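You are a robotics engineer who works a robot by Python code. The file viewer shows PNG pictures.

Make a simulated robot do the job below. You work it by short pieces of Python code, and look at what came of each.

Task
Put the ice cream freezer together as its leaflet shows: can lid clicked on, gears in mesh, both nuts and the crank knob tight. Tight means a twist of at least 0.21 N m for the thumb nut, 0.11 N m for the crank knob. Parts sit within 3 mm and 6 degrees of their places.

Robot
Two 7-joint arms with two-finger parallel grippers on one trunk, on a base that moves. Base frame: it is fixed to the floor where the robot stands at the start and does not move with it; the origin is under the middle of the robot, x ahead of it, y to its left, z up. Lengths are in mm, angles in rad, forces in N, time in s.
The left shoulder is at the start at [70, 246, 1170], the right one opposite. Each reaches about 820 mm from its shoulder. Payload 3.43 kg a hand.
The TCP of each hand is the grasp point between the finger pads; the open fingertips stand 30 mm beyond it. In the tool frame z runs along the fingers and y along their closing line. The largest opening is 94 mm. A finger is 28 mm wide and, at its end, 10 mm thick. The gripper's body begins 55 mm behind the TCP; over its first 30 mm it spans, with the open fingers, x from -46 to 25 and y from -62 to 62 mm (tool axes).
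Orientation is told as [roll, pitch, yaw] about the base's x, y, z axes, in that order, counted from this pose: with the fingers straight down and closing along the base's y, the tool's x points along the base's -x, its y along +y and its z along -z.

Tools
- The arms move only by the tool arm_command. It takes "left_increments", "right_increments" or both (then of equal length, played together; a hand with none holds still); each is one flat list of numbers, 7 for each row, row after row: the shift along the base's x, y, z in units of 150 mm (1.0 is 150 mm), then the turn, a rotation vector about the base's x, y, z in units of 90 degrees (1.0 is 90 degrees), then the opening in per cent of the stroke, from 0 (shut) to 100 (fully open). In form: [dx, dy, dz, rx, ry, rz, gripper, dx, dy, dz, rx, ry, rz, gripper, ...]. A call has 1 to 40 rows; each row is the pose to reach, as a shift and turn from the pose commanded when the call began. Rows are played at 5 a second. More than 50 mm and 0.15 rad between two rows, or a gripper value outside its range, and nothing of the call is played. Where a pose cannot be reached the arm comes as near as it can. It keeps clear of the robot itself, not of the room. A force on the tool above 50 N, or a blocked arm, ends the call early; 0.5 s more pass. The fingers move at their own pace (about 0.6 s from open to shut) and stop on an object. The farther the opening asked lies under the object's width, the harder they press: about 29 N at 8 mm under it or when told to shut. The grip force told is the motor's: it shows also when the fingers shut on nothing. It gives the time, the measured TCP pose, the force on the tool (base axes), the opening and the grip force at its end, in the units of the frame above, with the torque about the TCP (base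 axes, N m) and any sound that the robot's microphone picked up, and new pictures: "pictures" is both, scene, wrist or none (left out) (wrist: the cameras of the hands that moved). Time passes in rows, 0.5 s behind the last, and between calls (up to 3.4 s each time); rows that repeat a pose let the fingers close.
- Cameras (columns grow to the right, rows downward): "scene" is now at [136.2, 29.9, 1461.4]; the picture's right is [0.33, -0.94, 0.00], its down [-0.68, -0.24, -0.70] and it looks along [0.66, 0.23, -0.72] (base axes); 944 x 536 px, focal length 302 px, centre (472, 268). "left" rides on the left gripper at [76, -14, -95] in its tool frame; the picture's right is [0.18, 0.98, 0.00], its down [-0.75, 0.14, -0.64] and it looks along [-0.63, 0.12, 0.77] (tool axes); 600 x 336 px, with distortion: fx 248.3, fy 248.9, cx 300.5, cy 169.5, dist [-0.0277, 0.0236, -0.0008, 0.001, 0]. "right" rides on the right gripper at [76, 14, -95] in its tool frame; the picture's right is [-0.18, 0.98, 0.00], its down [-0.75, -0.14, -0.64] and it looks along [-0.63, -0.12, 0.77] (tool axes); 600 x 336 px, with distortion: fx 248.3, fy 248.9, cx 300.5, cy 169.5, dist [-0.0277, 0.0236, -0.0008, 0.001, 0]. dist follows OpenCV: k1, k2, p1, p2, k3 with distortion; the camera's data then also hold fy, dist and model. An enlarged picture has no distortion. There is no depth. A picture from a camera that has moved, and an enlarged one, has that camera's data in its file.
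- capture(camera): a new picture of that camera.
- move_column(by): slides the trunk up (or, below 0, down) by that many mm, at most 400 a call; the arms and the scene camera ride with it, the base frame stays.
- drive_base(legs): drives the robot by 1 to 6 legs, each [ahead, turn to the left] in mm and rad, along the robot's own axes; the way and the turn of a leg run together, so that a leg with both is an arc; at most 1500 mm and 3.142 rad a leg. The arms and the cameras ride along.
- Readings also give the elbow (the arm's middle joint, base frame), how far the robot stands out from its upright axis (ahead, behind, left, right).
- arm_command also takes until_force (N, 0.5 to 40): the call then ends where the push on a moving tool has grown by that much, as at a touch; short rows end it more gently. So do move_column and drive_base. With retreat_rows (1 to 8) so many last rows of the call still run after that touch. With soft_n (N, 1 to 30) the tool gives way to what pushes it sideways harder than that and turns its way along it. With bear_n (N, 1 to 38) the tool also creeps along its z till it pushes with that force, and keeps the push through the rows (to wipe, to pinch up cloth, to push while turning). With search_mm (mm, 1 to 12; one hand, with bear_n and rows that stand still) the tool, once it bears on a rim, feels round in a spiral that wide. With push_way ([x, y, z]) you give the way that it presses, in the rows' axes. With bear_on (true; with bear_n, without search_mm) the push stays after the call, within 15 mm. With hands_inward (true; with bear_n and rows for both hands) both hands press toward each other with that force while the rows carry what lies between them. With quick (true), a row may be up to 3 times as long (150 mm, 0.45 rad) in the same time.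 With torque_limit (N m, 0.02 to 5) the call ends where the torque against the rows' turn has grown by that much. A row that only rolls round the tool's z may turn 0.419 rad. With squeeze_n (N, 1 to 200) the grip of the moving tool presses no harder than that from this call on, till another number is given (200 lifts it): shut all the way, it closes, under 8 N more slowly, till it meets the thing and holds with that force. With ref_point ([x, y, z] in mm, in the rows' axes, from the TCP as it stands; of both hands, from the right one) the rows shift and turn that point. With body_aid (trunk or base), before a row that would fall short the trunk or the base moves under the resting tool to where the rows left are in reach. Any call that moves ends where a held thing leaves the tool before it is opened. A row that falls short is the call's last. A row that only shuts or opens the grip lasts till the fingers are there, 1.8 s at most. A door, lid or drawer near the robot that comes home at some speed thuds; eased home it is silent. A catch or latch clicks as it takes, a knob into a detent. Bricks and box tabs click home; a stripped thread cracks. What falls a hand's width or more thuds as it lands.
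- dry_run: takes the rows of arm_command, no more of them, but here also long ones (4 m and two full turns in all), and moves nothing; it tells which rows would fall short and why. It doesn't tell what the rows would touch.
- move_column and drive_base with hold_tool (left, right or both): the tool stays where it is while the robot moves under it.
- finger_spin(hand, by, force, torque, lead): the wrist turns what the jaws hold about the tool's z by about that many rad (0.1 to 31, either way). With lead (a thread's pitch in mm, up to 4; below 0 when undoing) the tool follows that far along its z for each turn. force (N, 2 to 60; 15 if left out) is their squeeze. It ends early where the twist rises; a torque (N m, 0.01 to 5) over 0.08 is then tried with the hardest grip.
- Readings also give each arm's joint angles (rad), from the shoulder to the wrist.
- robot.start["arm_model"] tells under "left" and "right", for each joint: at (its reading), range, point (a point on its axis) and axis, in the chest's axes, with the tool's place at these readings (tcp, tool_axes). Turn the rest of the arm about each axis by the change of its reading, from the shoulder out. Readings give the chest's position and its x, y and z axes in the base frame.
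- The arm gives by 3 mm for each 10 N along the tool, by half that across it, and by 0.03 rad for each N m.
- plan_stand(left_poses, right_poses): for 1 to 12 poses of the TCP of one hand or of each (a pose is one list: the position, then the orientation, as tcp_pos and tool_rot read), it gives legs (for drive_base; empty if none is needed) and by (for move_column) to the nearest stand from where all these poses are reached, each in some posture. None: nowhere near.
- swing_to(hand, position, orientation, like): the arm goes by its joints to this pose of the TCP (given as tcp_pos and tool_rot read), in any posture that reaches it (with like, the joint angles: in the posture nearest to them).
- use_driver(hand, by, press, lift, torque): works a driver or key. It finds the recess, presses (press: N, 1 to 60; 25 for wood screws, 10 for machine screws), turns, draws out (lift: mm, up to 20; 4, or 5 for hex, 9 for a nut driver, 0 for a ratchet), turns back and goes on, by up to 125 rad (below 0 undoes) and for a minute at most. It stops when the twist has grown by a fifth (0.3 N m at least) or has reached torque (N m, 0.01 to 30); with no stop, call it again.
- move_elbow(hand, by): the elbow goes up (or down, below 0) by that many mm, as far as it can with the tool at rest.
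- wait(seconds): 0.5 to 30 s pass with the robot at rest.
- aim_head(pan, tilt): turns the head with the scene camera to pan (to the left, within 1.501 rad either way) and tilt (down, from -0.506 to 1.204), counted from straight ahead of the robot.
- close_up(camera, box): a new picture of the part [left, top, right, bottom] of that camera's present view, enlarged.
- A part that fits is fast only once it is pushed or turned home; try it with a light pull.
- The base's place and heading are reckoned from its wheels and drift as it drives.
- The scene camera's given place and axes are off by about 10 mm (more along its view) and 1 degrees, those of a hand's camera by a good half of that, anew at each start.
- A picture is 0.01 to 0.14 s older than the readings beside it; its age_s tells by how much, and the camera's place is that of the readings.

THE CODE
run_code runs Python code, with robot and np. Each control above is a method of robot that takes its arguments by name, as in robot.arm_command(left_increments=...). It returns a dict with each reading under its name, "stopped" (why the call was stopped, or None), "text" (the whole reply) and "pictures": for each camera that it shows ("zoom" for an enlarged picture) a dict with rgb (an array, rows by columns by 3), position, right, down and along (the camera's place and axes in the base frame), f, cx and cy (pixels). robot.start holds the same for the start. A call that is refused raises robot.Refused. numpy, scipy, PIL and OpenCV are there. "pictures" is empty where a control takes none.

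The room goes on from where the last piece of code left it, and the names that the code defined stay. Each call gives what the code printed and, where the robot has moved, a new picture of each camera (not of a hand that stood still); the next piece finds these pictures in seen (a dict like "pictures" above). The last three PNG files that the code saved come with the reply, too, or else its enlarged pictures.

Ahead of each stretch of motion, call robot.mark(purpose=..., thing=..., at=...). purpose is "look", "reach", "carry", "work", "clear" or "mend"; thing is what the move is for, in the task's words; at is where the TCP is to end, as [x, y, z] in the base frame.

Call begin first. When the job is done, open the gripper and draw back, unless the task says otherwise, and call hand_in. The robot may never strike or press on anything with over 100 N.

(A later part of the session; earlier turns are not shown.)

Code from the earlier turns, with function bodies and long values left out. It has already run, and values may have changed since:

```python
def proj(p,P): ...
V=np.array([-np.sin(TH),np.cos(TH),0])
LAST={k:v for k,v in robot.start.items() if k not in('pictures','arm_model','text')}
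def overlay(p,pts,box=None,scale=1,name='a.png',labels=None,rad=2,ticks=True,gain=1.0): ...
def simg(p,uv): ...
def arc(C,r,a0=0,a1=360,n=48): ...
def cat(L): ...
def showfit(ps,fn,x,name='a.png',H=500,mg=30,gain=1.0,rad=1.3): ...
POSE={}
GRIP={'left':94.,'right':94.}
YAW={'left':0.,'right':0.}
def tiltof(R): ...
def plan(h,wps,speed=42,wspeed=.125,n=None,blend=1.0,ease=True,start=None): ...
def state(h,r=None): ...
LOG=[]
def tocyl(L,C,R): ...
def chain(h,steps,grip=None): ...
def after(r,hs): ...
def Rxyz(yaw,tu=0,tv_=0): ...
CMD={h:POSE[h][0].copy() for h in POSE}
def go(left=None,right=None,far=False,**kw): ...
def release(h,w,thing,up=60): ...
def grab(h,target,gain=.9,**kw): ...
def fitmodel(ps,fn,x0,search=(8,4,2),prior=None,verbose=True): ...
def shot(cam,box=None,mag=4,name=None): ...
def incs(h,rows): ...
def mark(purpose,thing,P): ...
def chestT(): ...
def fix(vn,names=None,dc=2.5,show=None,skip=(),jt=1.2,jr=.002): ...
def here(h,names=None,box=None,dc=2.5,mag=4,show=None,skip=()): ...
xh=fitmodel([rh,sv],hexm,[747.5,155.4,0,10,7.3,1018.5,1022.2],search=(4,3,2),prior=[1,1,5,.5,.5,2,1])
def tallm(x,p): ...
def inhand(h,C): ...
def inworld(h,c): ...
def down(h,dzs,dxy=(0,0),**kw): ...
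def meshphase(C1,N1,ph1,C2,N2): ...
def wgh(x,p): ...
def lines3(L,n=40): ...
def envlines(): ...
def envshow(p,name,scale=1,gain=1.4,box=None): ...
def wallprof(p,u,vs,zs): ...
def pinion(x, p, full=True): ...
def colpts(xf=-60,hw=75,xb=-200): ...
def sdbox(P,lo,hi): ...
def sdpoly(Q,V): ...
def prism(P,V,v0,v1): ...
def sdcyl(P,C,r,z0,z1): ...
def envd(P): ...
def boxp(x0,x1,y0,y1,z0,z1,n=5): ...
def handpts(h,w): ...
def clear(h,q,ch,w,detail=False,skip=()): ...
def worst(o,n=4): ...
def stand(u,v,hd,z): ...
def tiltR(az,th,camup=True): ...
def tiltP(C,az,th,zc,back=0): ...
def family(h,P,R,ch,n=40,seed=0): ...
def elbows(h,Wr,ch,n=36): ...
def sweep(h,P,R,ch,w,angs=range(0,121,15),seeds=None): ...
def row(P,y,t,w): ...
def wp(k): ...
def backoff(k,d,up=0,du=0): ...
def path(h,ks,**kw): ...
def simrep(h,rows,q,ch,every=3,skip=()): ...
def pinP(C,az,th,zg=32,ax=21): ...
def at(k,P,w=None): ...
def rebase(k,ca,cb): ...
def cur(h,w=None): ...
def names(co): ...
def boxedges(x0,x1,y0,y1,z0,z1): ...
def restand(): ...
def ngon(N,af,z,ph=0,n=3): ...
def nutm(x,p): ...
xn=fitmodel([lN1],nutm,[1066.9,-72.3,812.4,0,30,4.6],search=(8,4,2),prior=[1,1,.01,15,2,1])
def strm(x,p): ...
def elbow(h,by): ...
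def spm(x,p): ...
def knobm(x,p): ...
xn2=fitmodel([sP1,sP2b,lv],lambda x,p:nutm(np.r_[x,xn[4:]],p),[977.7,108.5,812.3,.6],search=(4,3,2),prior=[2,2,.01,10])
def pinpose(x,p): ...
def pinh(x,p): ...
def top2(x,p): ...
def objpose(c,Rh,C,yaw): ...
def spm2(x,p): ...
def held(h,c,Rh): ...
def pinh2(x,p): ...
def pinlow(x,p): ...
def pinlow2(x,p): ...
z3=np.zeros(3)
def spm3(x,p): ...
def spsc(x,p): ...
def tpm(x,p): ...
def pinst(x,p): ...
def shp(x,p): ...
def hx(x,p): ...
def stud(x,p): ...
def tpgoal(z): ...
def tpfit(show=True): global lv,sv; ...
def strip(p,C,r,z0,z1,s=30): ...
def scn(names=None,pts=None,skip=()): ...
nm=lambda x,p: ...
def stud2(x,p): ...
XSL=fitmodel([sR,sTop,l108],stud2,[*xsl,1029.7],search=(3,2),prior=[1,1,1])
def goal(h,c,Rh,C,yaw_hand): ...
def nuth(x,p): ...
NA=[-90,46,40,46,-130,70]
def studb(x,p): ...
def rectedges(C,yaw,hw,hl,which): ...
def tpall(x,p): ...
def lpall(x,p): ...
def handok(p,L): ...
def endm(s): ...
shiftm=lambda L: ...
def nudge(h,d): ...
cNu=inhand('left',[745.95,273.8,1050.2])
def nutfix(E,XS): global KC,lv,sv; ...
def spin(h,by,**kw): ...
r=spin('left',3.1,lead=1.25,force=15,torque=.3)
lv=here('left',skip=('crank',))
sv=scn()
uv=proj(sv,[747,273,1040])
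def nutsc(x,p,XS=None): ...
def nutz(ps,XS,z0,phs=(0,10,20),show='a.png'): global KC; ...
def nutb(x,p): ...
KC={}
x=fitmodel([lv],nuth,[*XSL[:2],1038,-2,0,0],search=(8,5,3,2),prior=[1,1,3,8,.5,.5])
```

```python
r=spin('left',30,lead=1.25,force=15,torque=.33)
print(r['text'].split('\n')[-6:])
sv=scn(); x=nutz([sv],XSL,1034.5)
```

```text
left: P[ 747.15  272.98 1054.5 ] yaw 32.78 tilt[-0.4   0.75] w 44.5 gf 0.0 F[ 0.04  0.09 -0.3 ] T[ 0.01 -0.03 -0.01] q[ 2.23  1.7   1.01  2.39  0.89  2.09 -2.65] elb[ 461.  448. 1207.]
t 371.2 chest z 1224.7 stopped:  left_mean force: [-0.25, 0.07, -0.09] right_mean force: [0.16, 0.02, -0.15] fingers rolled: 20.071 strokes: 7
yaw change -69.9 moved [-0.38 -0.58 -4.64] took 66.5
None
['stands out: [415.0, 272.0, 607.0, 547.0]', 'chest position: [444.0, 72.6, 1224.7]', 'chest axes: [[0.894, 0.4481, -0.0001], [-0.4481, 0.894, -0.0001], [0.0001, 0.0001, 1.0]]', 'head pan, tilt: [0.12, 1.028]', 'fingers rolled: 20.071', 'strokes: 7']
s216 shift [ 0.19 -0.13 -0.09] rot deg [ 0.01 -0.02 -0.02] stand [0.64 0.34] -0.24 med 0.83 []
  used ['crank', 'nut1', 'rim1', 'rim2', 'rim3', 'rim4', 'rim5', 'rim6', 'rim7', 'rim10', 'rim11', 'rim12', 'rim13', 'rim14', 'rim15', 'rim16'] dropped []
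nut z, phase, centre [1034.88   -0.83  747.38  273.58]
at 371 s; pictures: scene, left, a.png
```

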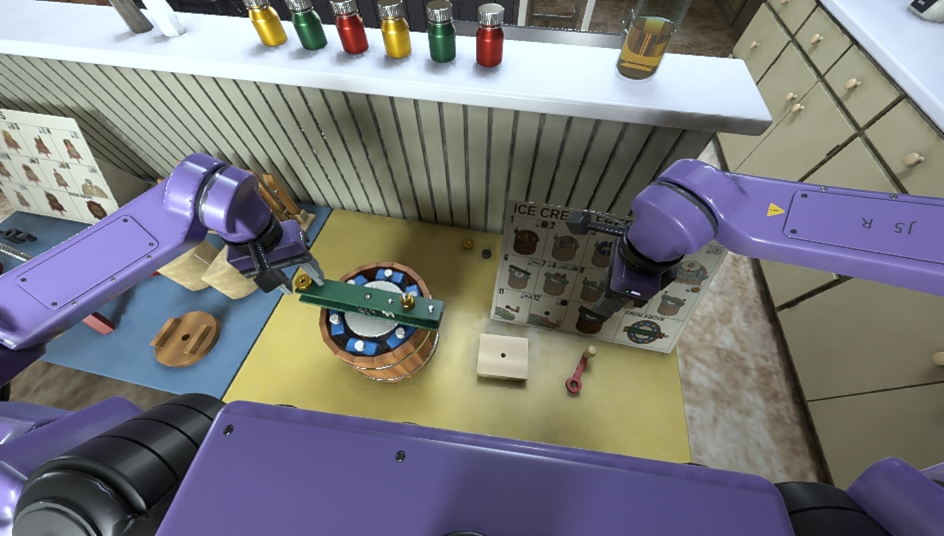

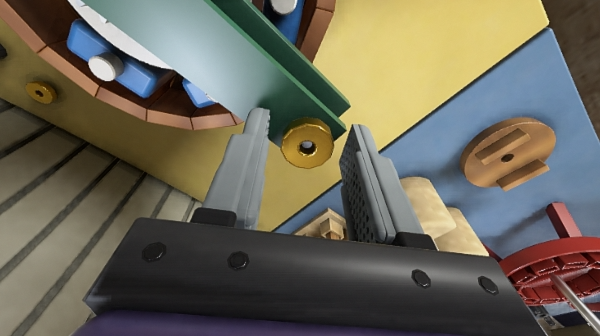

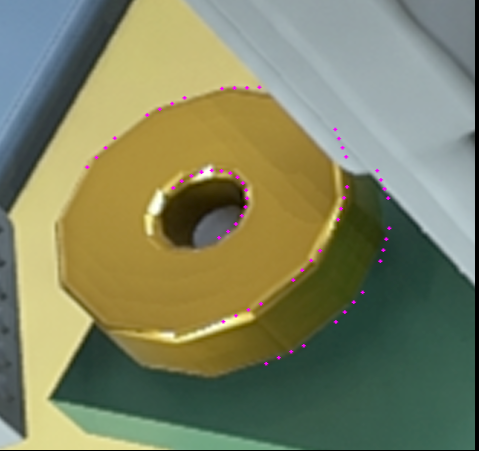

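```python
import inspect
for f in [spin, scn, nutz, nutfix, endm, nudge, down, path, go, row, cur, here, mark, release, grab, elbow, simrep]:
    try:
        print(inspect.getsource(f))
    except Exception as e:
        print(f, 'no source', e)
state()
```

```text
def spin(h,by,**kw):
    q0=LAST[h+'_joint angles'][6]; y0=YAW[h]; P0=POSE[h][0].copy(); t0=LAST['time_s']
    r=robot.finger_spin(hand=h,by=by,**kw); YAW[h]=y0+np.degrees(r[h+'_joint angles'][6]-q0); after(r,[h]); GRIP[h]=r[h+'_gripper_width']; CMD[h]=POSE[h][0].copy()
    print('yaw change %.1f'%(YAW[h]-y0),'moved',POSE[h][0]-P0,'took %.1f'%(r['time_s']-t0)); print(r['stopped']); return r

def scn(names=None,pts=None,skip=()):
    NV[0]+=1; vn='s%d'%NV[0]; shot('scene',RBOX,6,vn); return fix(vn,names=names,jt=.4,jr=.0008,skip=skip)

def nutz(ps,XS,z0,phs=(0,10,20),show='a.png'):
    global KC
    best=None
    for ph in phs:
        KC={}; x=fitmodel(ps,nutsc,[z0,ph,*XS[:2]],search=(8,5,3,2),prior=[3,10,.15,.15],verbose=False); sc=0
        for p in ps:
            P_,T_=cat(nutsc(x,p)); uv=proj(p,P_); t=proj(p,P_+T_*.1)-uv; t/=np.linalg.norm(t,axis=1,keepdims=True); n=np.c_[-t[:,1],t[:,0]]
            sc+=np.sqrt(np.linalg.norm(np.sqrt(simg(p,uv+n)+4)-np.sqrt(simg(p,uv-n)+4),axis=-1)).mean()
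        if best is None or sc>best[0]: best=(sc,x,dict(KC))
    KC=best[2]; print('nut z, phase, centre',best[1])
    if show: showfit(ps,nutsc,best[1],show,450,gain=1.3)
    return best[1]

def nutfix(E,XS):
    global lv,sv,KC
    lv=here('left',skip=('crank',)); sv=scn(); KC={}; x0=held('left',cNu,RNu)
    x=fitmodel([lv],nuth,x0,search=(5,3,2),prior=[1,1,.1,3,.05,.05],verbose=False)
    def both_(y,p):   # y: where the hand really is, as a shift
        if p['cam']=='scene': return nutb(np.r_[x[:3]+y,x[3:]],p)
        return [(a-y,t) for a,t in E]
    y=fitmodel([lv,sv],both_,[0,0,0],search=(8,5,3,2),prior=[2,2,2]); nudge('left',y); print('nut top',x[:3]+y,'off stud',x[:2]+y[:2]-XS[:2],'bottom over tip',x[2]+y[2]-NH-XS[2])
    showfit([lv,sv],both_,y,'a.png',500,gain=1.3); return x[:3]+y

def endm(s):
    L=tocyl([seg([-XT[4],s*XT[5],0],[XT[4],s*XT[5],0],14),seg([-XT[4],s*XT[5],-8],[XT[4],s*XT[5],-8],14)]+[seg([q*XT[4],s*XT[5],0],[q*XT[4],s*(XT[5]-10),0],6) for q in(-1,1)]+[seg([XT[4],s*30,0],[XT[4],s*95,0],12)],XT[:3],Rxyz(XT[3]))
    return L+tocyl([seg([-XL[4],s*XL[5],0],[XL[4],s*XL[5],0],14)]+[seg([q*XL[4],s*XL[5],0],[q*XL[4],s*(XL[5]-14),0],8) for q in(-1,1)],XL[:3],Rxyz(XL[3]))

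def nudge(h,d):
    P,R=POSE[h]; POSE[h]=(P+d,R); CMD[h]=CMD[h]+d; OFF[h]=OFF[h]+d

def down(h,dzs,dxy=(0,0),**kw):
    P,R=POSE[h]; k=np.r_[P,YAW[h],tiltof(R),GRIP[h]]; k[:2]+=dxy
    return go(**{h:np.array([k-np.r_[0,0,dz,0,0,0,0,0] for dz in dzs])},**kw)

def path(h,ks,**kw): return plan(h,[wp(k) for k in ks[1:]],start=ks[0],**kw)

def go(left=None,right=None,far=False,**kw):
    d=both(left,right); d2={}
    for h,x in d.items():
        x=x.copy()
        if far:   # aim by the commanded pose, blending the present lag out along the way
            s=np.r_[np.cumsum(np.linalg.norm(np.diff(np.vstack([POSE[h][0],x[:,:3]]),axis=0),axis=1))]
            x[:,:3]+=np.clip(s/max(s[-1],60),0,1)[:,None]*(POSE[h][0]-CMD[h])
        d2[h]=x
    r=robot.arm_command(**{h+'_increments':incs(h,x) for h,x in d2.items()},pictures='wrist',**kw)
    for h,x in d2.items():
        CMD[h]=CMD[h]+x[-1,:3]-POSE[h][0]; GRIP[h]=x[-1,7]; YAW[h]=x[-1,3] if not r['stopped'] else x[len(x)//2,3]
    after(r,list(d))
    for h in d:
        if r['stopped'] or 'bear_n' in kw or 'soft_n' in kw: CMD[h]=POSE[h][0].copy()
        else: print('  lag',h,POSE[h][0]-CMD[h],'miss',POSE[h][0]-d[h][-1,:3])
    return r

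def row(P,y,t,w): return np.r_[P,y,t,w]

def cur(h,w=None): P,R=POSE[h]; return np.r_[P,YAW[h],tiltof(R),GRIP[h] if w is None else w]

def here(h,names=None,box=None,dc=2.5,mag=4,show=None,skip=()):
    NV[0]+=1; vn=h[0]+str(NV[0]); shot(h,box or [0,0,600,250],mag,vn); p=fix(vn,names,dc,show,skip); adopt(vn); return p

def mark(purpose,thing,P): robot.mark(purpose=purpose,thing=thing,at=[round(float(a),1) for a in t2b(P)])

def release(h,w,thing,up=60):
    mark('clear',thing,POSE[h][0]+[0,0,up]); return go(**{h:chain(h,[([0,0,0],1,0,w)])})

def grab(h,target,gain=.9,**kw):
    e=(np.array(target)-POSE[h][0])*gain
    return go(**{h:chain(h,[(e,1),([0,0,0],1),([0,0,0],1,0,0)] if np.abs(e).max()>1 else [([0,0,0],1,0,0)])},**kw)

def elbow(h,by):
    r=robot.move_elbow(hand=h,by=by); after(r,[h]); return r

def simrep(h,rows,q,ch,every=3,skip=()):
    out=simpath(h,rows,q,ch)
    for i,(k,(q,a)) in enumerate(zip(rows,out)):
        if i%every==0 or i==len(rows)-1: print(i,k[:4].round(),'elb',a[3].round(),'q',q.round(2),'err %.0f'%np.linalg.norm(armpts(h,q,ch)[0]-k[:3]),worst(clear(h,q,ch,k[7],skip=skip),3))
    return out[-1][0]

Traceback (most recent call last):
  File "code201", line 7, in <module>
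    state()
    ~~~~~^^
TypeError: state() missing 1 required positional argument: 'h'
at 371 s; pictures: none, as the robot has not moved
```

```python
mark('work','thumb nut',POSE['left'][0]-[0,0,.8])
r=spin('left',8,lead=1.25,force=15,torque=.33)
print(r['text'])
```

```text
left: P[ 747.53  273.73 1052.5 ] yaw 114.95 tilt[-1.    0.37] w 44.4 gf 0.0 F[-0.13  0.48  0.8 ] T[ 0.03 -0.    0.02] q[ 2.33  1.72  0.91  2.39  0.87  2.1  -1.23] elb[ 458.  444. 1199.]
t 409.0 chest z 1224.7 stopped:  left_mean force: [0.3, 0.32, -0.09] right_mean force: [0.13, -0.25, -0.09] fingers rolled: 7.994 strokes: 4
yaw change 82.2 moved [ 0.38  0.75 -2.  ] took 37.8
None
time_s: 409.0
left_tcp_pos: [593.7, 526.6, 1053.8]
left_tool_rot: [0.011, 0.013, 2.382]
left_ft_force: [-0.3, 0.4, 0.8]
left_mean force: [0.3, 0.32, -0.09]
left_ft_torque: [0.03, 0.01, 0.02]
left_gripper_width: 44.4
left_gripper_force: 0.0
left_joint angles: [2.327, 1.716, 0.909, 2.391, 0.867, 2.1, -1.227]
left_elbow: [266.3, 579.9, 1199.0]
right_tcp_pos: [843.1, 71.2, 1082.9]
right_tool_rot: [0.008, 0.005, -1.334]
right_ft_force: [0.7, -0.2, 0.3]
right_mean force: [0.13, -0.25, -0.09]
right_ft_torque: [-0.02, 0.02, 0.01]
right_gripper_width: 36.1
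right_gripper_force: 0.1
right_joint angles: [2.389, 0.977, 0.916, 2.358, 1.452, 1.571, -0.613]
right_elbow: [842.5, -261.0, 1345.6]
trunk travel left (down, up): [-805.0, 35.0]
robot x, y, heading: [443.3, 70.2, 0.464]
stands out: [414.0, 272.0, 607.0, 547.0]
chest position: [443.9, 72.5, 1224.7]
chest axes: [[0.8939, 0.4482, 0.0], [-0.4482, 0.8939, 0.0], [0.0, 0.0001, 1.0]]
head pan, tilt: [0.12, 1.028]
fingers rolled: 7.994
strokes: 4
at 409 s; pictures: scene, left
```

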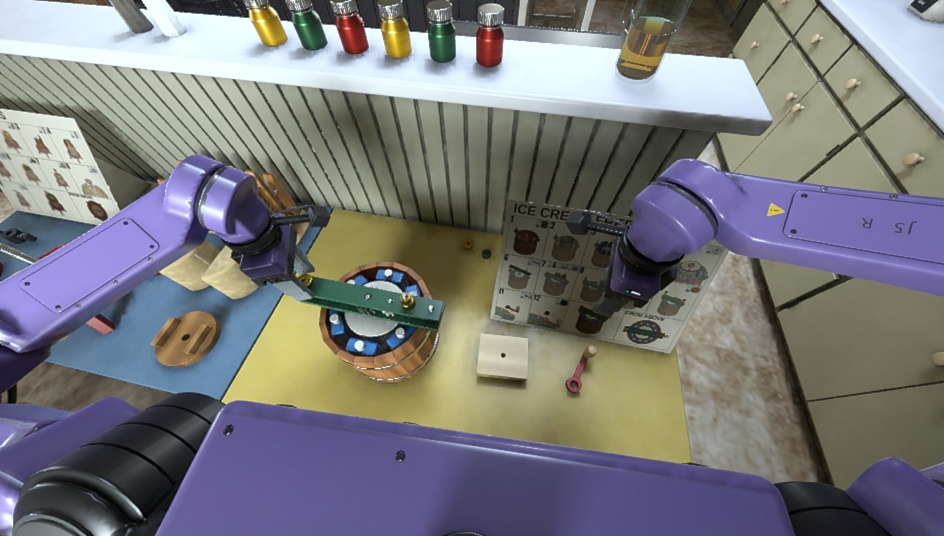

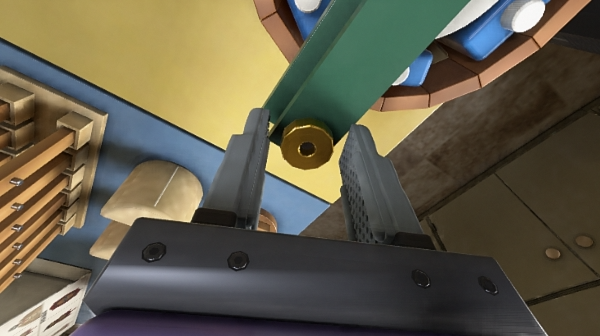

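```python
print(r.keys())
sv=scn(); x=nutz([sv],XSL,1034.2)
lv=shot('left',[230,70,390,200],6,'lz'); 
from PIL import Image
Image.fromarray(lv['rgb'] if isinstance(lv,dict) else V['lz']['rgb']).save('b.png')
```

```text
dict_keys(['stopped', 'text', 'time_s', 'left_tcp_pos', 'left_tool_rot', 'left_ft_force', 'left_mean force', 'left_ft_torque', 'left_gripper_width', 'left_gripper_force', 'left_joint angles', 'left_elbow', 'right_tcp_pos', 'right_tool_rot', 'right_ft_force', 'right_mean force', 'right_ft_torque', 'right_gripper_width', 'right_gripper_force', 'right_joint angles', 'right_elbow', 'trunk travel left (down, up)', 'robot x, y, heading', 'stands out', 'chest position', 'chest axes', 'head pan, tilt', 'fingers rolled', 'strokes', 'pictures'])
s217 shift [ 0.13 -0.13 -0.07] rot deg [ 0.01 -0.02 -0.02] stand [0.64 0.34] -0.24 med 0.78 []
  used ['crank', 'nut1', 'rim1', 'rim2', 'rim3', 'rim4', 'rim5', 'rim6', 'rim7', 'rim10', 'rim11', 'rim12', 'rim13', 'rim14', 'rim15', 'rim16'] dropped []
nut z, phase, centre [1034.43   19.7   747.39  273.57]
at 409 s; pictures: a.png, b.png
```

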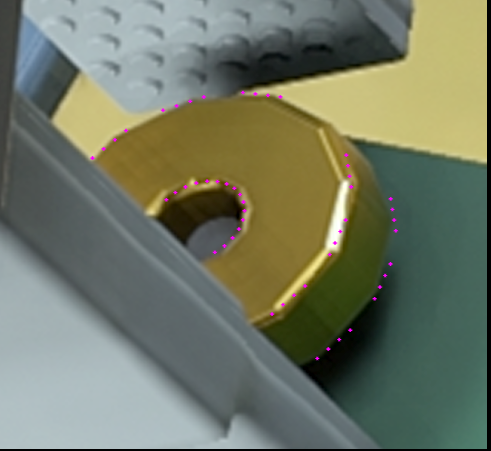

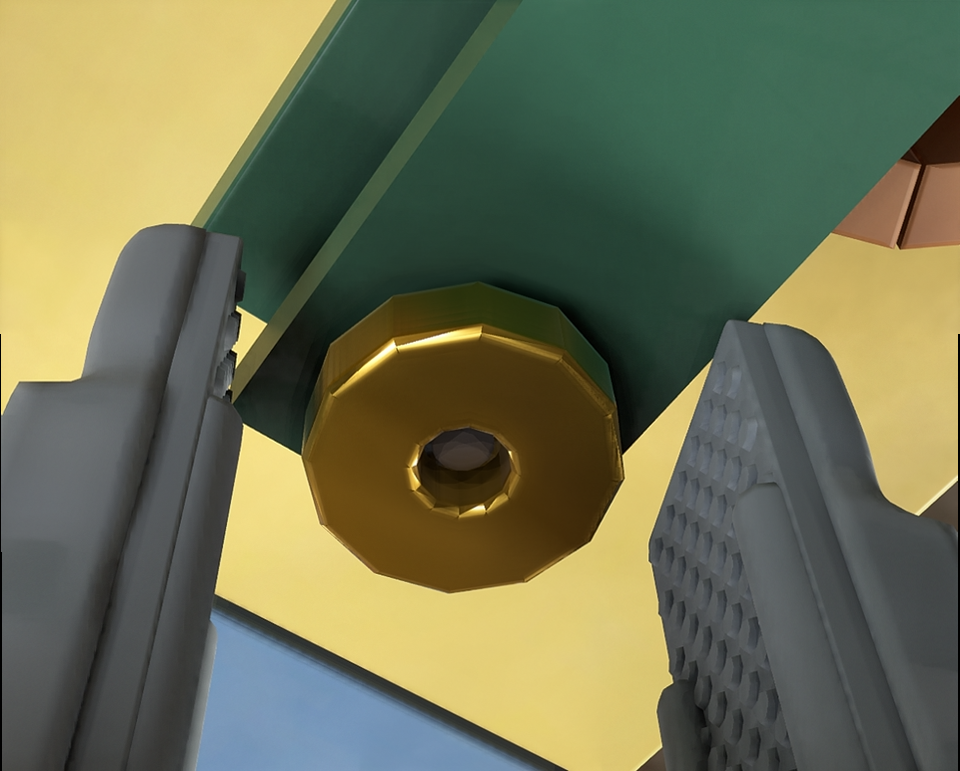

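```python
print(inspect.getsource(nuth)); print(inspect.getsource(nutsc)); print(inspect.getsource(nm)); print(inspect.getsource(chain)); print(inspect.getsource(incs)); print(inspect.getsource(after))
lv=shot('left',[0,0,600,250],4,'lq')
print(type(lv), lv.keys() if isinstance(lv,dict) else None)
```

```text
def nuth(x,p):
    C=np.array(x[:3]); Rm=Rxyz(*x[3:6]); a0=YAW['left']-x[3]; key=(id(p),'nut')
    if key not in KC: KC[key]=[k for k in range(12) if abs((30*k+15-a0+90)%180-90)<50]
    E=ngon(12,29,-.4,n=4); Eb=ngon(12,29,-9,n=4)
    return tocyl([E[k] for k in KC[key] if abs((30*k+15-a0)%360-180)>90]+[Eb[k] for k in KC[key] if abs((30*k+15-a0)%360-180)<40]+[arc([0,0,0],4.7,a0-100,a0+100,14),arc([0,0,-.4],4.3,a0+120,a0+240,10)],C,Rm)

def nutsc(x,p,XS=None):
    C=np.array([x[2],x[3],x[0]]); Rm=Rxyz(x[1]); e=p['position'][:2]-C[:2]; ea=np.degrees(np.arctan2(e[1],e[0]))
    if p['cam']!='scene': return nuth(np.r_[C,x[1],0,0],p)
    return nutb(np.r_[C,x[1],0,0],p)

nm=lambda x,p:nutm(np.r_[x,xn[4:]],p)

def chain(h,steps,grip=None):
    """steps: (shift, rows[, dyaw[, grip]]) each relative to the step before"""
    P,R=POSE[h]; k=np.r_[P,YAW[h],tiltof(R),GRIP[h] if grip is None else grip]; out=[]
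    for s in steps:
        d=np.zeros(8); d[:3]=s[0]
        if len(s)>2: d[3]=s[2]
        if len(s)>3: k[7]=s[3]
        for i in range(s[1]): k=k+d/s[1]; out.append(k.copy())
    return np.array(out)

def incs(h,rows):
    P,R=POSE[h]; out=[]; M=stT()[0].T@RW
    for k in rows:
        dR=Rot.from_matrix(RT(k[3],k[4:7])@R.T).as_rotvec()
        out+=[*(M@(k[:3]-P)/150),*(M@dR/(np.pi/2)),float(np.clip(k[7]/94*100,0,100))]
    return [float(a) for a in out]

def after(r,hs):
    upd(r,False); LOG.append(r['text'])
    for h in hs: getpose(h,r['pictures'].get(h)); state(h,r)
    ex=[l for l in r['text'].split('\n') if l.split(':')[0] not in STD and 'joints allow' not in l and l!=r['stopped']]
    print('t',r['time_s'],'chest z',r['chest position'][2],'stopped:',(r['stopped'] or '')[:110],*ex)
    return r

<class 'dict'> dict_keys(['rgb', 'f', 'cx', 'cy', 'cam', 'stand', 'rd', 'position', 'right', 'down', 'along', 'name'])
at 409 s; pictures: 2433_zoom.png, 2434_zoom.png, 2435_zoom.png
```

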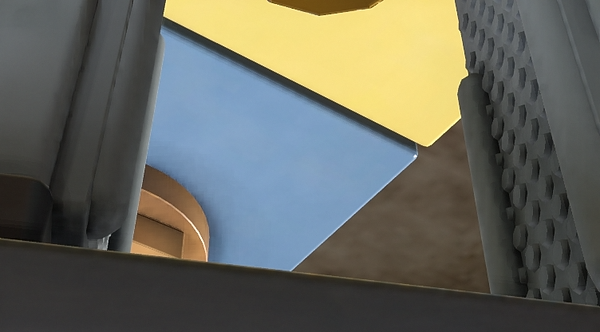

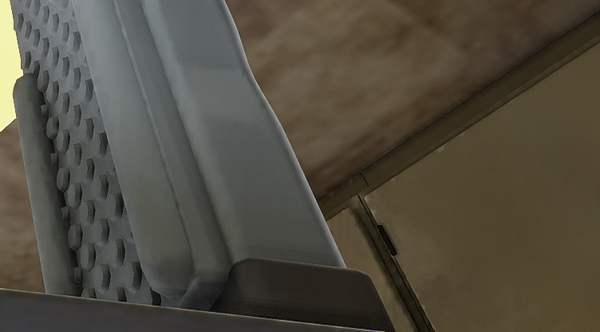

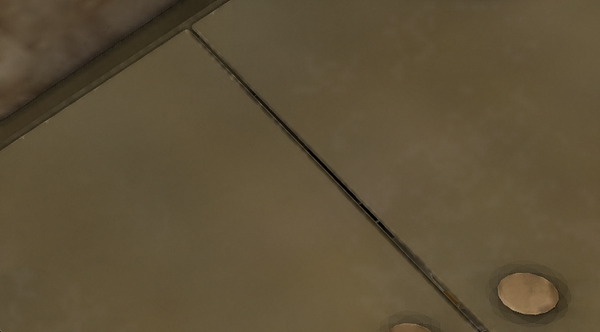

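```python
KC={}
xh=fitmodel([lv],nuth,[747.4,273.5,1034.3,19.7,0,0],search=(14,8,5,3,2),prior=[3,3,2,8,.05,.05],verbose=False)
print(xh, 'nut top from tcp', xh[:3]-POSE['left'][0], POSE['left'][0], YAW['left'], tiltof(POSE['left'][1]))
showfit([lv],nuth,xh,'a.png',600,gain=1.3)
print(cNu, inhand('left',xh[:3]) if True else None)
for t in LOG[-4:]: print([l for l in t.split('\n') if l.startswith(('time','left_tcp','left_ft','fingers','strokes','stop','why'))])
```

```text
Traceback (most recent call last):
  File "code205", line 2, in <module>
    xh=fitmodel([lv],nuth,[747.4,273.5,1034.3,19.7,0,0],search=(14,8,5,3,2),prior=[3,3,2,8,.05,.05],verbose=False)
  File "code50", line 9, in fitmodel
    g=sum(np.sqrt(simg(p,Q+n[:,None]+k*t[:,None])+4)-np.sqrt(simg(p,Q-n[:,None]+k*t[:,None])+4) for k in(-2,0,2))/3; g=np.linalg.norm(g,axis=-1)
      ~~~^^^^^^^^^^^^^^^^^^^^^^^^^^^^^^^^^^^^^^^^^^^^^^^^^^^^^^^^^^^^^^^^^^^^^^^^^^^^^^^^^^^^^^^^^^^^^^^^^^^^^^^^
  File "code50", line 9, in <genexpr>
    g=sum(np.sqrt(simg(p,Q+n[:,None]+k*t[:,None])+4)-np.sqrt(simg(p,Q-n[:,None]+k*t[:,None])+4) for k in(-2,0,2))/3; g=np.linalg.norm(g,axis=-1)
                  ~~~~^^^^^^^^^^^^^^^^^^^^^^^^^^^
  File "code21", line 10, in simg
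    return np.stack([map_coordinates(p['_f'][...,c],[uv[...,1].ravel(),uv[...,0].ravel()],order=1,mode='nearest') for c in range(3)],-1).reshape(uv.shape[:-1]+(3,))
                                     ~^^^^^^
KeyError: '_f'
at 409 s; pictures: none, as the robot has not moved
```

```python
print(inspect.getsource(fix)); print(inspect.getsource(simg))
lv=here('left',skip=('crank',))
KC={}
xh=fitmodel([lv],nuth,[747.4,273.5,1034.3,19.7,0,0],search=(14,8,5,3,2),prior=[3,3,2,8,.05,.05],verbose=False)
print(xh, 'nut top from tcp', xh[:3]-POSE['left'][0], POSE['left'][0], YAW['left'], tiltof(POSE['left'][1]))
showfit([lv],nuth,xh,'a.png',600,gain=1.3)
print(cNu)
for t in LOG[-4:]: print([l for l in t.split('\n') if l.startswith(('time','left_tcp','left_ft','fingers','strokes','stop','why'))])
```

```text
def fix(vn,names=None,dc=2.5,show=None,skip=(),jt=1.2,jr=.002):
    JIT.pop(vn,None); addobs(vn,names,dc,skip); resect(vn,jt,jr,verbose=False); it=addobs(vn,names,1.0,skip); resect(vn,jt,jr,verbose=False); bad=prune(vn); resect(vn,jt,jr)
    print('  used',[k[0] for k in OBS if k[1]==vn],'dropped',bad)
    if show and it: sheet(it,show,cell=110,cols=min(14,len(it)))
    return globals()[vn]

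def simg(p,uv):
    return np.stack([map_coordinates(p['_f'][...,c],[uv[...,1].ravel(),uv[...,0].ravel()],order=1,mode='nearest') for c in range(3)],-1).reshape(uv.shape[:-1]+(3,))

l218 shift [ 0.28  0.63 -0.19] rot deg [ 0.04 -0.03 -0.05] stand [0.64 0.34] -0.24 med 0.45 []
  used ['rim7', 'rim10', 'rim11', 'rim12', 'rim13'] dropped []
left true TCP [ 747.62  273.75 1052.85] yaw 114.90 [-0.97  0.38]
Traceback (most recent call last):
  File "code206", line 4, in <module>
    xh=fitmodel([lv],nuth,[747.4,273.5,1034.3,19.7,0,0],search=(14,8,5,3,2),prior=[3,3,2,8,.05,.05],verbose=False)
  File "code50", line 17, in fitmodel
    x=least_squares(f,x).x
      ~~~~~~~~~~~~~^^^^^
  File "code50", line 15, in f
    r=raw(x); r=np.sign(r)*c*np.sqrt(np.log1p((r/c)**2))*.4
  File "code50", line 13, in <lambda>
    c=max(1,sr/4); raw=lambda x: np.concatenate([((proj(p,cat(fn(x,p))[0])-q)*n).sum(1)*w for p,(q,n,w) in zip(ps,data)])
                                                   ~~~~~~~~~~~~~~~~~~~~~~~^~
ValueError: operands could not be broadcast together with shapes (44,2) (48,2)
at 409 s; pictures: 2453_zoom.png, 2454_zoom.png, 2455_zoom.png
```

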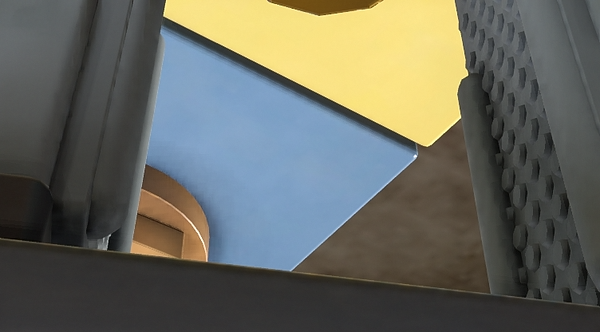

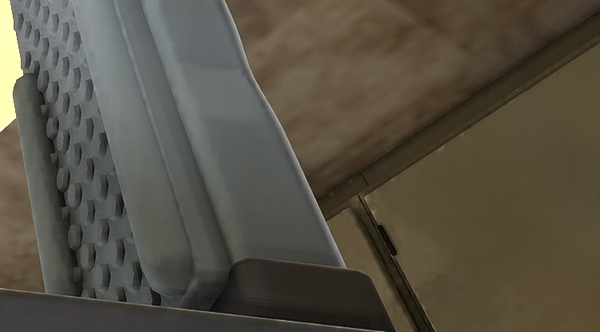

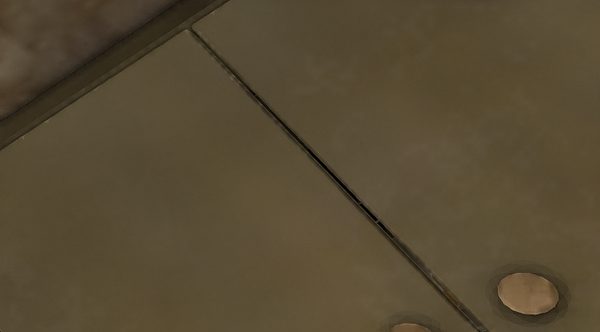

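```python
def nuth(x,p):
    C=np.array(x[:3]); Rm=Rxyz(*x[3:6]); key=(id(p),'nuth')
    if key not in KC:
        a0=YAW['left']-x[3]; ks=[k for k in range(12) if abs((30*k+15-a0+90)%180-90)<50]
        KC[key]=(a0,[k for k in ks if abs((30*k+15-a0)%360-180)>90],[k for k in ks if abs((30*k+15-a0)%360-180)<40])
    a0,kt,kb=KC[key]
    E=ngon(12,29,-.4,n=4); Eb=ngon(12,29,-9,n=4)
    return tocyl([E[k] for k in kt]+[Eb[k] for k in kb]+[arc([0,0,0],4.7,a0-100,a0+100,14),arc([0,0,-.4],4.3,a0+120,a0+240,10)],C,Rm)
KC={}
xh=fitmodel([lv],nuth,[747.4,273.5,1034.3,19.7,0,0],search=(14,8,5,3,2),prior=[3,3,2,8,.05,.05],verbose=False)
print(xh, 'nut top from tcp', xh[:3]-POSE['left'][0], POSE['left'][0], YAW['left'], tiltof(POSE['left'][1]))
showfit([lv],nuth,xh,'a.png',600,gain=1.3)
print(cNu)
for t in LOG[-4:]: print([l for l in t.split('\n') if l.startswith(('time','left_tcp','left_ft','fingers','strokes','stop','why'))])
```

```text
[ 746.74  274.28 1032.59   27.59    0.      0.  ] nut top from tcp [ -0.89   0.53 -20.27] [ 747.62  273.75 1052.85] 114.89742373277626 [-0.97  0.38 -0.  ]
[-0.76  0.25 21.19]
['time_s: 297.4', 'left_tcp_pos: [593.7, 526.3, 1060.2]', 'left_ft_force: [1.1, -0.3, 1.5]', 'left_ft_torque: [0.0, 0.0, 0.0]', "stopped in row 6 (left hand): the force on the tool changed by as much as was asked; the commanded pose now lies on the row's line, as far along as the tool got"]
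['time_s: 304.7', 'left_tcp_pos: [594.4, 526.7, 1059.2]', 'left_ft_force: [0.2, -0.1, 0.9]', 'left_ft_torque: [-0.03, 0.01, 0.02]', 'fingers rolled: 3.107', 'strokes: 2']
['time_s: 371.2', 'left_tcp_pos: [594.9, 524.8, 1056.2]', 'left_ft_force: [0.0, 0.1, -0.3]', 'left_ft_torque: [0.02, -0.02, -0.01]', 'fingers rolled: 20.071', 'strokes: 7']
['time_s: 409.0', 'left_tcp_pos: [593.7, 526.6, 1053.8]', 'left_ft_force: [-0.3, 0.4, 0.8]', 'left_ft_torque: [0.03, 0.01, 0.02]', 'fingers rolled: 7.994', 'strokes: 4']
at 409 s; pictures: a.png
```

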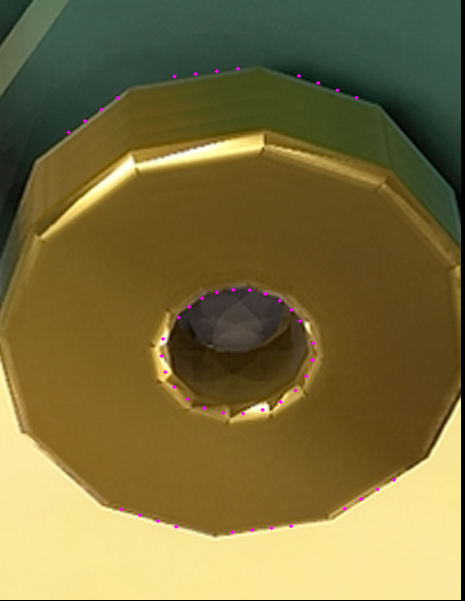

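```python
for z0 in (1033,1034.3):
    KC={}; x=fitmodel([lv,sv],nutsc,[z0,27.6,*XSL[:2]],search=(8,5,3,2),prior=[3,3,.5,.5],verbose=False); print('both',x)
    KC={}; x2=fitmodel([sv],nutsc,[z0,27.6,*XSL[:2]],search=(8,5,3,2),prior=[3,3,.15,.15],verbose=False); print('scene',x2)
KC={}; x=fitmodel([lv,sv],nutsc,[1033.5,27.6,*XSL[:2]],search=(8,5,3,2),prior=[3,3,.5,.5],verbose=False)
showfit([lv,sv],nutsc,x,'a.png',550,gain=1.3)
```

```text
both [1033.59   27.67  747.23  273.84]
scene [1034.44   27.76  747.39  273.58]
both [1033.64   27.62  747.23  273.81]
scene [1034.46   27.81  747.39  273.58]
at 409 s; pictures: a.png
```

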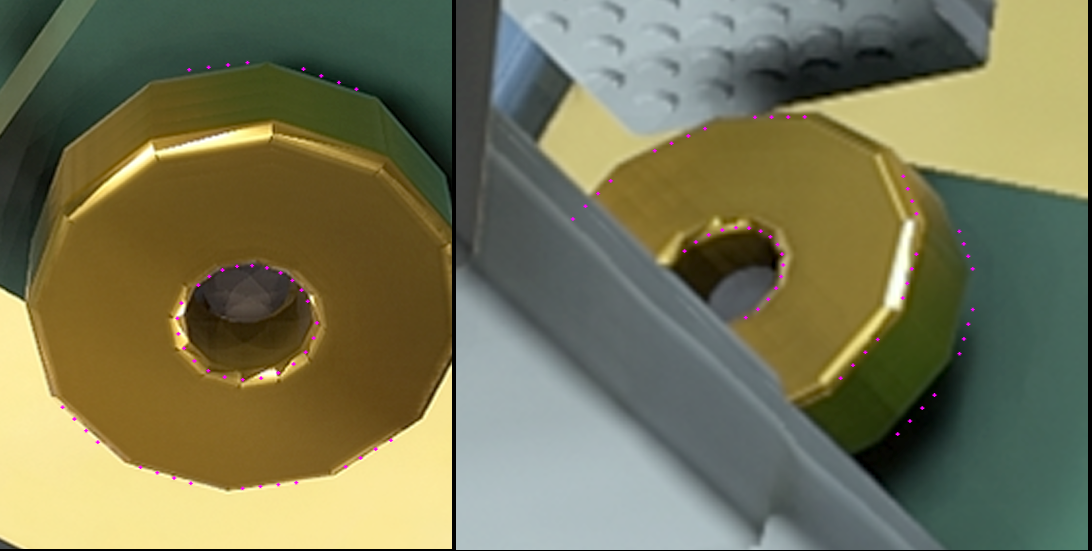

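```python
mark('work','thumb nut',[747.4,273.6,1054])
d=np.array([747.3,273.65,1054.2])-POSE['left'][0]
r=go(left=chain('left',[(d,3,132.6-YAW['left'],40),([0,0,0],1,0,0)]))
T0=np.array(r['left_ft_torque'])
r=go(left=chain('left',[([0,0,-.35],34,-102)]),torque_limit=.3)
print(r['stopped'])
```

```text
left: P[ 746.77  273.   1053.92] yaw 132.58 tilt[-1.12  0.45] w 28.3 gf 29.8 F[1.19 1.68 1.5 ] T[-0.05 -0.01 -0.03] q[ 2.35  1.72  0.89  2.39  0.87  2.11 -0.93] elb[ 458.  444. 1199.]
t 410.5 chest z 1224.7 stopped: 
  lag left [-0.53 -0.65 -0.28] miss [-0.53 -0.65 -0.28]
left: P[ 747.65  273.79 1053.98] yaw 131.42 tilt[-1.07  0.29] w 28.3 gf 29.6 F[0.7  0.16 1.3 ] T[ 0.03 -0.09 -0.23] q[ 2.35  1.72  0.89  2.39  0.87  2.11 -0.95] elb[ 458.  444. 1199.]
t 411.4 chest z 1224.7 stopped: stopped in row 3 (left hand): the torque grew by the amount asked; the commanded pose is now the measured one
stopped in row 3 (left hand): the torque grew by the amount asked; the commanded pose is now the measured one
at 411 s; pictures: scene, left
```

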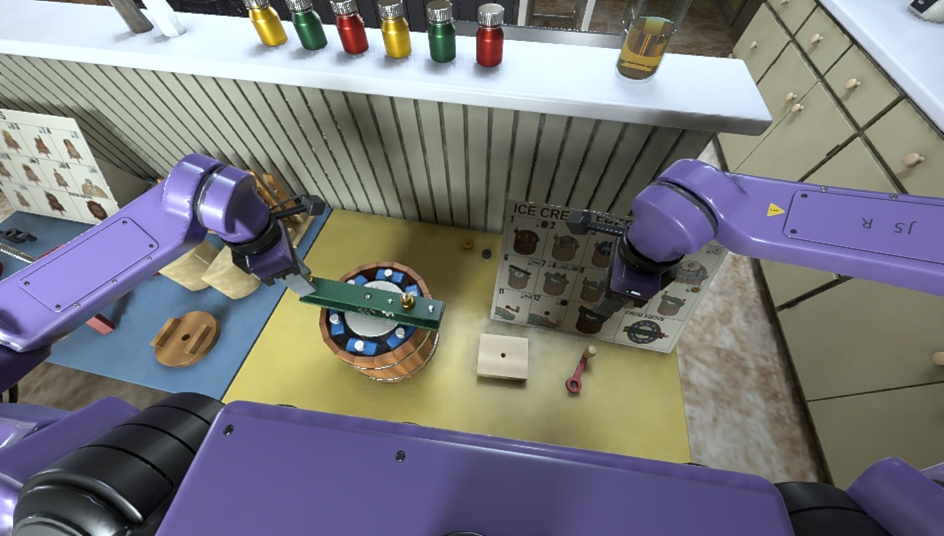

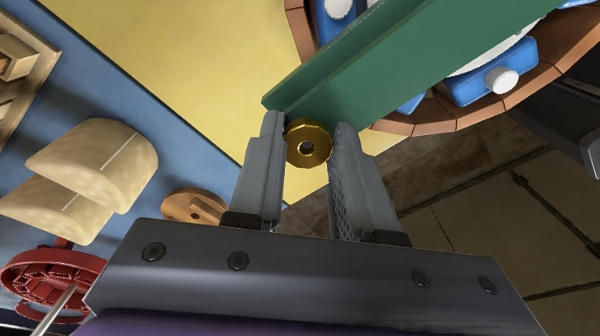

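```python
print([l for l in r['text'].split('\n') if l.startswith(('left_ft','left_tool','left_mean','sound'))])
r=go(left=chain('left',[([0,0,0],2,-1.5),([0,0,0],2)]))
```

```text
['left_tool_rot: [0.016, 0.011, 2.67]', 'left_ft_force: [0.6, 0.4, 1.3]', 'left_ft_torque: [0.06, -0.07, -0.23]']
left: P[ 748.04  272.55 1054.31] yaw 131.07 tilt[-0.98  0.32] w 28.2 gf 29.3 F[-0.07 -0.72 -0.5 ] T[0.02 0.08 0.32] q[ 2.35  1.72  0.89  2.39  0.87  2.11 -0.95] elb[ 458.  444. 1199.]
t 412.6 chest z 1224.6 stopped:  left_mean force: [-0.04, -1.11, -0.11] right_mean force: [-0.06, -0.02, -0.18]
  lag left [ 0.4  -1.24  0.34] miss [ 0.4  -1.24  0.34]
at 413 s; pictures: scene
```

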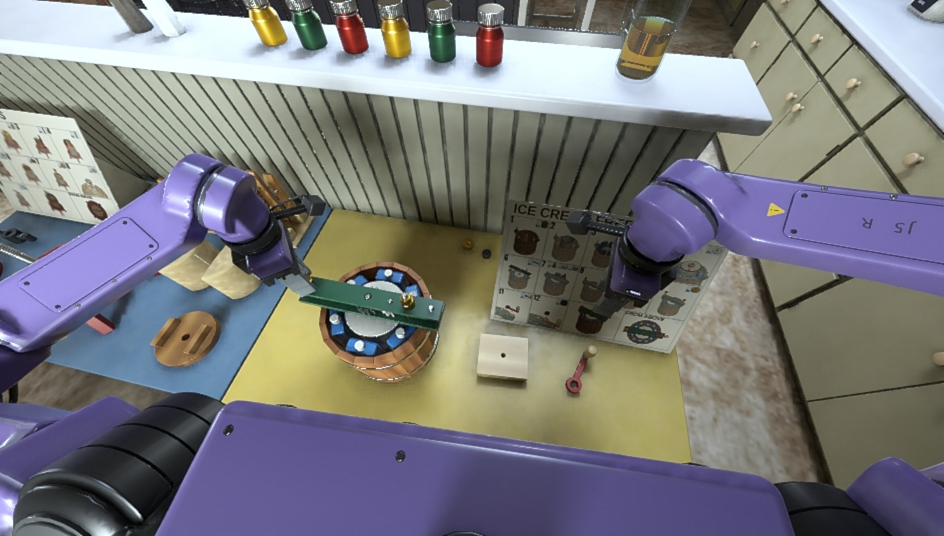

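```python
sv=scn()
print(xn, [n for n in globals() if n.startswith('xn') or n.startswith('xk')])
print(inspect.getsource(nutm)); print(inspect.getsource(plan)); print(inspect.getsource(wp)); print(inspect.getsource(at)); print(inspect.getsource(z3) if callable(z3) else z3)
best=None
for ph in (5,12,19,26):
    KC={}; x=fitmodel([sv],nm,[1041.8,43.1,812.3,ph],search=(6,4,3,2),prior=[2,2,.2,10],verbose=False); print(ph,x)
showfit([sv],nm,x,'a.png',450,gain=1.3)
```

```text
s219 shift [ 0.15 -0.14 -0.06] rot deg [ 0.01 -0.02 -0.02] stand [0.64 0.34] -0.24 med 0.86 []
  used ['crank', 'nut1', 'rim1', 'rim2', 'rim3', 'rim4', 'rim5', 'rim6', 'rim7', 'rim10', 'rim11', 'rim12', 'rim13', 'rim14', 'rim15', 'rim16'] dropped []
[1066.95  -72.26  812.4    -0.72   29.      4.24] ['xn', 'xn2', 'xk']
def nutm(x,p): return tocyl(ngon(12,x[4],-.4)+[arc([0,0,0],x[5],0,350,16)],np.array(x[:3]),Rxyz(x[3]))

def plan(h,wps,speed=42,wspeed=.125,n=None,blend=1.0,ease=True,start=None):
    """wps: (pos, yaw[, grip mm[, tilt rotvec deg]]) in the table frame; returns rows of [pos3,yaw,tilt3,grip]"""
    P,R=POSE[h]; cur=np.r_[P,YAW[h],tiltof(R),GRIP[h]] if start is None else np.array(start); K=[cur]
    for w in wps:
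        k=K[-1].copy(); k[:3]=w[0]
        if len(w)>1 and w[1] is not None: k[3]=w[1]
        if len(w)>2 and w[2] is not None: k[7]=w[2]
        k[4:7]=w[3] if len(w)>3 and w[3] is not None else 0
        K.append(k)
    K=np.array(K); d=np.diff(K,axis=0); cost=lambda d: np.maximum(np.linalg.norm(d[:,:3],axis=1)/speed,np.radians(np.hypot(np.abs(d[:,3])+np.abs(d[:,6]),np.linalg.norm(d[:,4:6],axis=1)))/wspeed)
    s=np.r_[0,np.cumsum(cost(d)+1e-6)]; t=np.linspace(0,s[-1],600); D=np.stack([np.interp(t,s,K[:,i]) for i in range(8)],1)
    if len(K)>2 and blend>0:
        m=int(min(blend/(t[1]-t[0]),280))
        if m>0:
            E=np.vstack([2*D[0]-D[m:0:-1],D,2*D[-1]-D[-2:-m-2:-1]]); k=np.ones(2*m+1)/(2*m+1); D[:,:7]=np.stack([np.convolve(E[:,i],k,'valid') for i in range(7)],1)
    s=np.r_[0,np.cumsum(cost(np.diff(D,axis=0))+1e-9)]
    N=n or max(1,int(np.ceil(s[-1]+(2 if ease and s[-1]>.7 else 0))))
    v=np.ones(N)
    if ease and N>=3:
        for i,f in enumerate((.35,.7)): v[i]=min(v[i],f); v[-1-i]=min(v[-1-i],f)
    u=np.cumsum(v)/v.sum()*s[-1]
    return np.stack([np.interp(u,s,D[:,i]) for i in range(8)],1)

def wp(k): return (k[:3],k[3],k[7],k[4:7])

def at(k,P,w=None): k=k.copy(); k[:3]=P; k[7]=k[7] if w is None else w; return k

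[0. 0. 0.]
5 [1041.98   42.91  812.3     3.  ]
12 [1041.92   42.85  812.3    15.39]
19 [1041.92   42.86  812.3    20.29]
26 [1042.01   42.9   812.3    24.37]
at 413 s; pictures: a.png
```

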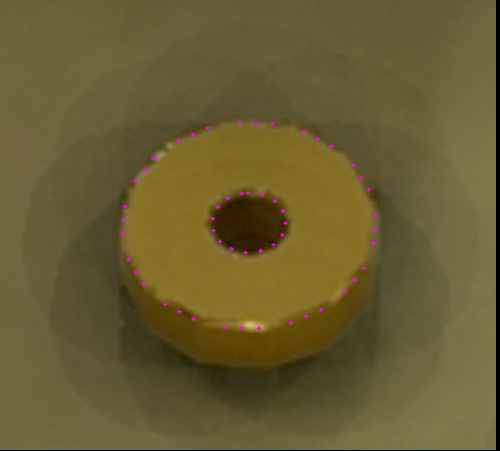

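```python
print(xn2)
q0=np.array(LAST['left_joint angles']); ch=chestT()
N1=np.array([1041.9,42.9,812.3])
for yw in (274,244,214):
    k0=cur('left',42)
    ks=[k0,at(k0,k0[:3]+[0,0,35]),row([900,200,1085],(131+yw)/2+10,z3,42),row([990,75,960],yw,z3,42),row([N1[0],N1[1],900],yw,z3,42),row([N1[0],N1[1],875],yw,z3,42),row([N1[0],N1[1],833],yw,z3,42)]
    rows=path('left',ks); print(yw,len(rows)); simrep('left',rows,q0,ch,3)
```

```text
[977.83 108.47 812.3    2.26]
274 26
0 [ 749.  272. 1069.  132.] elb [ 468.  448. 1205.] q [ 2.37  1.69  0.91  2.38  0.89  2.14 -0.94] err 0 [(('tips', 'tub'), 59.0), (('fing', 'tub'), 78.9), (('body', 'bridge'), 89.4)]
3 [ 783.  256. 1088.  150.] elb [ 509.  448. 1247.] q [ 2.37  1.48  0.94  2.28  1.06  2.02 -0.5 ] err 0 [(('tips', 'tub'), 78.6), (('fing', 'tub'), 98.6), (('body', 'bridge'), 109.0)]
6 [ 822.  237. 1087.  171.] elb [ 552.  438. 1278.] q [ 2.27  1.3   0.99  2.16  1.18  1.88 -0.04] err 0 [(('tips', 'tub'), 77.4), (('fing', 'tub'), 97.4), (('body', 'bridge'), 110.5)]
9 [ 861.  218. 1086.  192.] elb [ 594.  421. 1294.] q [2.17 1.13 1.05 2.03 1.24 1.8  0.37] err 0 [(('tips', 'tub'), 76.6), (('cam', 'counter'), 82.5), (('fing', 'tub'), 96.6)]
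12 [ 900.  197. 1081.  213.] elb [ 633.  399. 1301.] q [2.07 0.99 1.11 1.89 1.28 1.76 0.76] err 0 [(('cam', 'counter'), 62.0), (('tips', 'tub'), 79.0), (('fing', 'tub'), 97.2)]
15 [ 931.  157. 1042.  234.] elb [ 678.  370. 1287.] q [1.92 0.82 1.17 1.77 1.27 1.66 1.23] err 0 [(('tips', 'tub'), 57.0), (('fing', 'tub'), 66.6), (('cam', 'counter'), 68.2)]
18 [962. 114. 999. 255.] elb [ 718.  333. 1264.] q [1.77 0.65 1.21 1.61 1.26 1.59 1.65] err 0 [(('wrist', 'counter'), 39.5), (('fore', 'counter'), 42.5), (('ring', 'counter'), 53.2)]
21 [1004.   67.  944.  274.] elb [ 756.  273. 1226.] q [1.61 0.41 1.25 1.31 1.24 1.52 1.97] err 0 [(('wrist', 'counter'), 27.6), (('fore', 'counter'), 30.6), (('body', 'wall'), 57.3)]
24 [1042.   43.  847.  274.] elb [ 769.  196. 1160.] q [1.38 0.14 1.25 0.82 1.27 1.4  1.85] err 0 [(('body', 'wall'), 19.8), (('wrist', 'wall'), 21.1), (('fore', 'wall'), 24.1)]
25 [1042.   43.  833.  274.] elb [ 768.  189. 1151.] q [1.35 0.11 1.25 0.77 1.27 1.38 1.83] err 0 [(('body', 'wall'), 19.8), (('wrist', 'wall'), 21.1), (('fore', 'wall'), 24.1)]
244 22
0 [ 749.  272. 1068.  132.] elb [ 468.  448. 1205.] q [ 2.37  1.69  0.91  2.38  0.9   2.13 -0.94] err 0 [(('tips', 'tub'), 58.8), (('fing', 'tub'), 78.8), (('body', 'bridge'), 89.2)]
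3 [ 791.  252. 1088.  150.] elb [ 517.  447. 1254.] q [ 2.35  1.45  0.94  2.26  1.09  1.99 -0.48] err 0 [(('tips', 'tub'), 78.4), (('fing', 'tub'), 98.4), (('body', 'bridge'), 109.0)]
6 [ 838.  230. 1087.  170.] elb [ 569.  431. 1286.] q [ 2.23  1.23  1.01  2.11  1.21  1.84 -0.02] err 0 [(('tips', 'tub'), 76.9), (('fing', 'tub'), 96.9), (('cam', 'counter'), 99.2)]
9 [ 886.  207. 1085.  191.] elb [ 618.  408. 1301.] q [2.12 1.04 1.08 1.94 1.27 1.78 0.37] err 0 [(('cam', 'counter'), 58.2), (('tips', 'tub'), 80.4), (('fing', 'tub'), 99.5)]
12 [ 928.  161. 1046.  212.] elb [ 673.  373. 1291.] q [1.94 0.84 1.15 1.78 1.28 1.66 0.84] err 0 [(('cam', 'counter'), 45.9), (('tips', 'tub'), 62.3), (('wrist', 'counter'), 73.1)]
15 [968. 105. 990. 233.] elb [ 725.  323. 1261.] q [1.76 0.61 1.2  1.57 1.27 1.56 1.28] err 0 [(('wrist', 'counter'), 34.2), (('fore', 'counter'), 37.2), (('ring', 'counter'), 51.3)]
18 [1028.   51.  913.  244.] elb [ 768.  237. 1206.] q [1.54 0.28 1.23 1.1  1.28 1.48 1.4 ] err 0 [(('body', 'wall'), 30.0), (('wrist', 'wall'), 34.8), (('cam', 'wall'), 35.3)]
21 [1042.   43.  833.  244.] elb [ 768.  188. 1153.] q [1.35 0.11 1.23 0.77 1.29 1.37 1.31] err 0 [(('body', 'wall'), 16.4), (('wrist', 'wall'), 21.1), (('cam', 'wall'), 21.6)]
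214 18
0 [ 750.  272. 1069.  132.] elb [ 468.  448. 1205.] q [ 2.37  1.68  0.91  2.38  0.9   2.13 -0.94] err 0 [(('tips', 'tub'), 58.9), (('fing', 'tub'), 78.8), (('body', 'bridge'), 89.3)]
3 [ 804.  246. 1088.  150.] elb [ 531.  444. 1265.] q [ 2.31  1.38  0.96  2.22  1.13  1.94 -0.45] err 0 [(('tips', 'tub'), 78.0), (('fing', 'tub'), 98.0), (('body', 'bridge'), 108.9)]
6 [ 865.  216. 1086.  171.] elb [ 598.  419. 1296.] q [2.16 1.12 1.05 2.01 1.25 1.8  0.01] err 0 [(('cam', 'counter'), 72.0), (('tips', 'tub'), 76.2), (('fing', 'tub'), 96.1)]
9 [ 926.  164. 1049.  192.] elb [ 670.  375. 1293.] q [1.96 0.85 1.14 1.79 1.29 1.66 0.48] err 0 [(('cam', 'counter'), 32.7), (('tips', 'tub'), 70.0), (('wrist', 'counter'), 75.3)]
12 [982.  87. 971. 211.] elb [ 740.  302. 1251.] q [1.71 0.52 1.2  1.47 1.28 1.53 0.9 ] err 0 [(('wrist', 'counter'), 26.8), (('fore', 'counter'), 29.8), (('cam', 'wall'), 38.1)]
15 [1041.   44.  876.  214.] elb [ 771.  208. 1182.] q [1.46 0.18 1.21 0.91 1.31 1.43 0.83] err 0 [(('cam', 'wall'), -16.4), (('wrist', 'wall'), 22.3), (('body', 'wall'), 24.9)]
17 [1042.   43.  833.  214.] elb [ 769.  188. 1154.] q [1.36 0.11 1.21 0.77 1.31 1.37 0.79] err 0 [(('cam', 'wall'), -17.7), (('wrist', 'wall'), 21.1), (('body', 'wall'), 23.6)]
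at 413 s; pictures: none, as the robot has not moved
```

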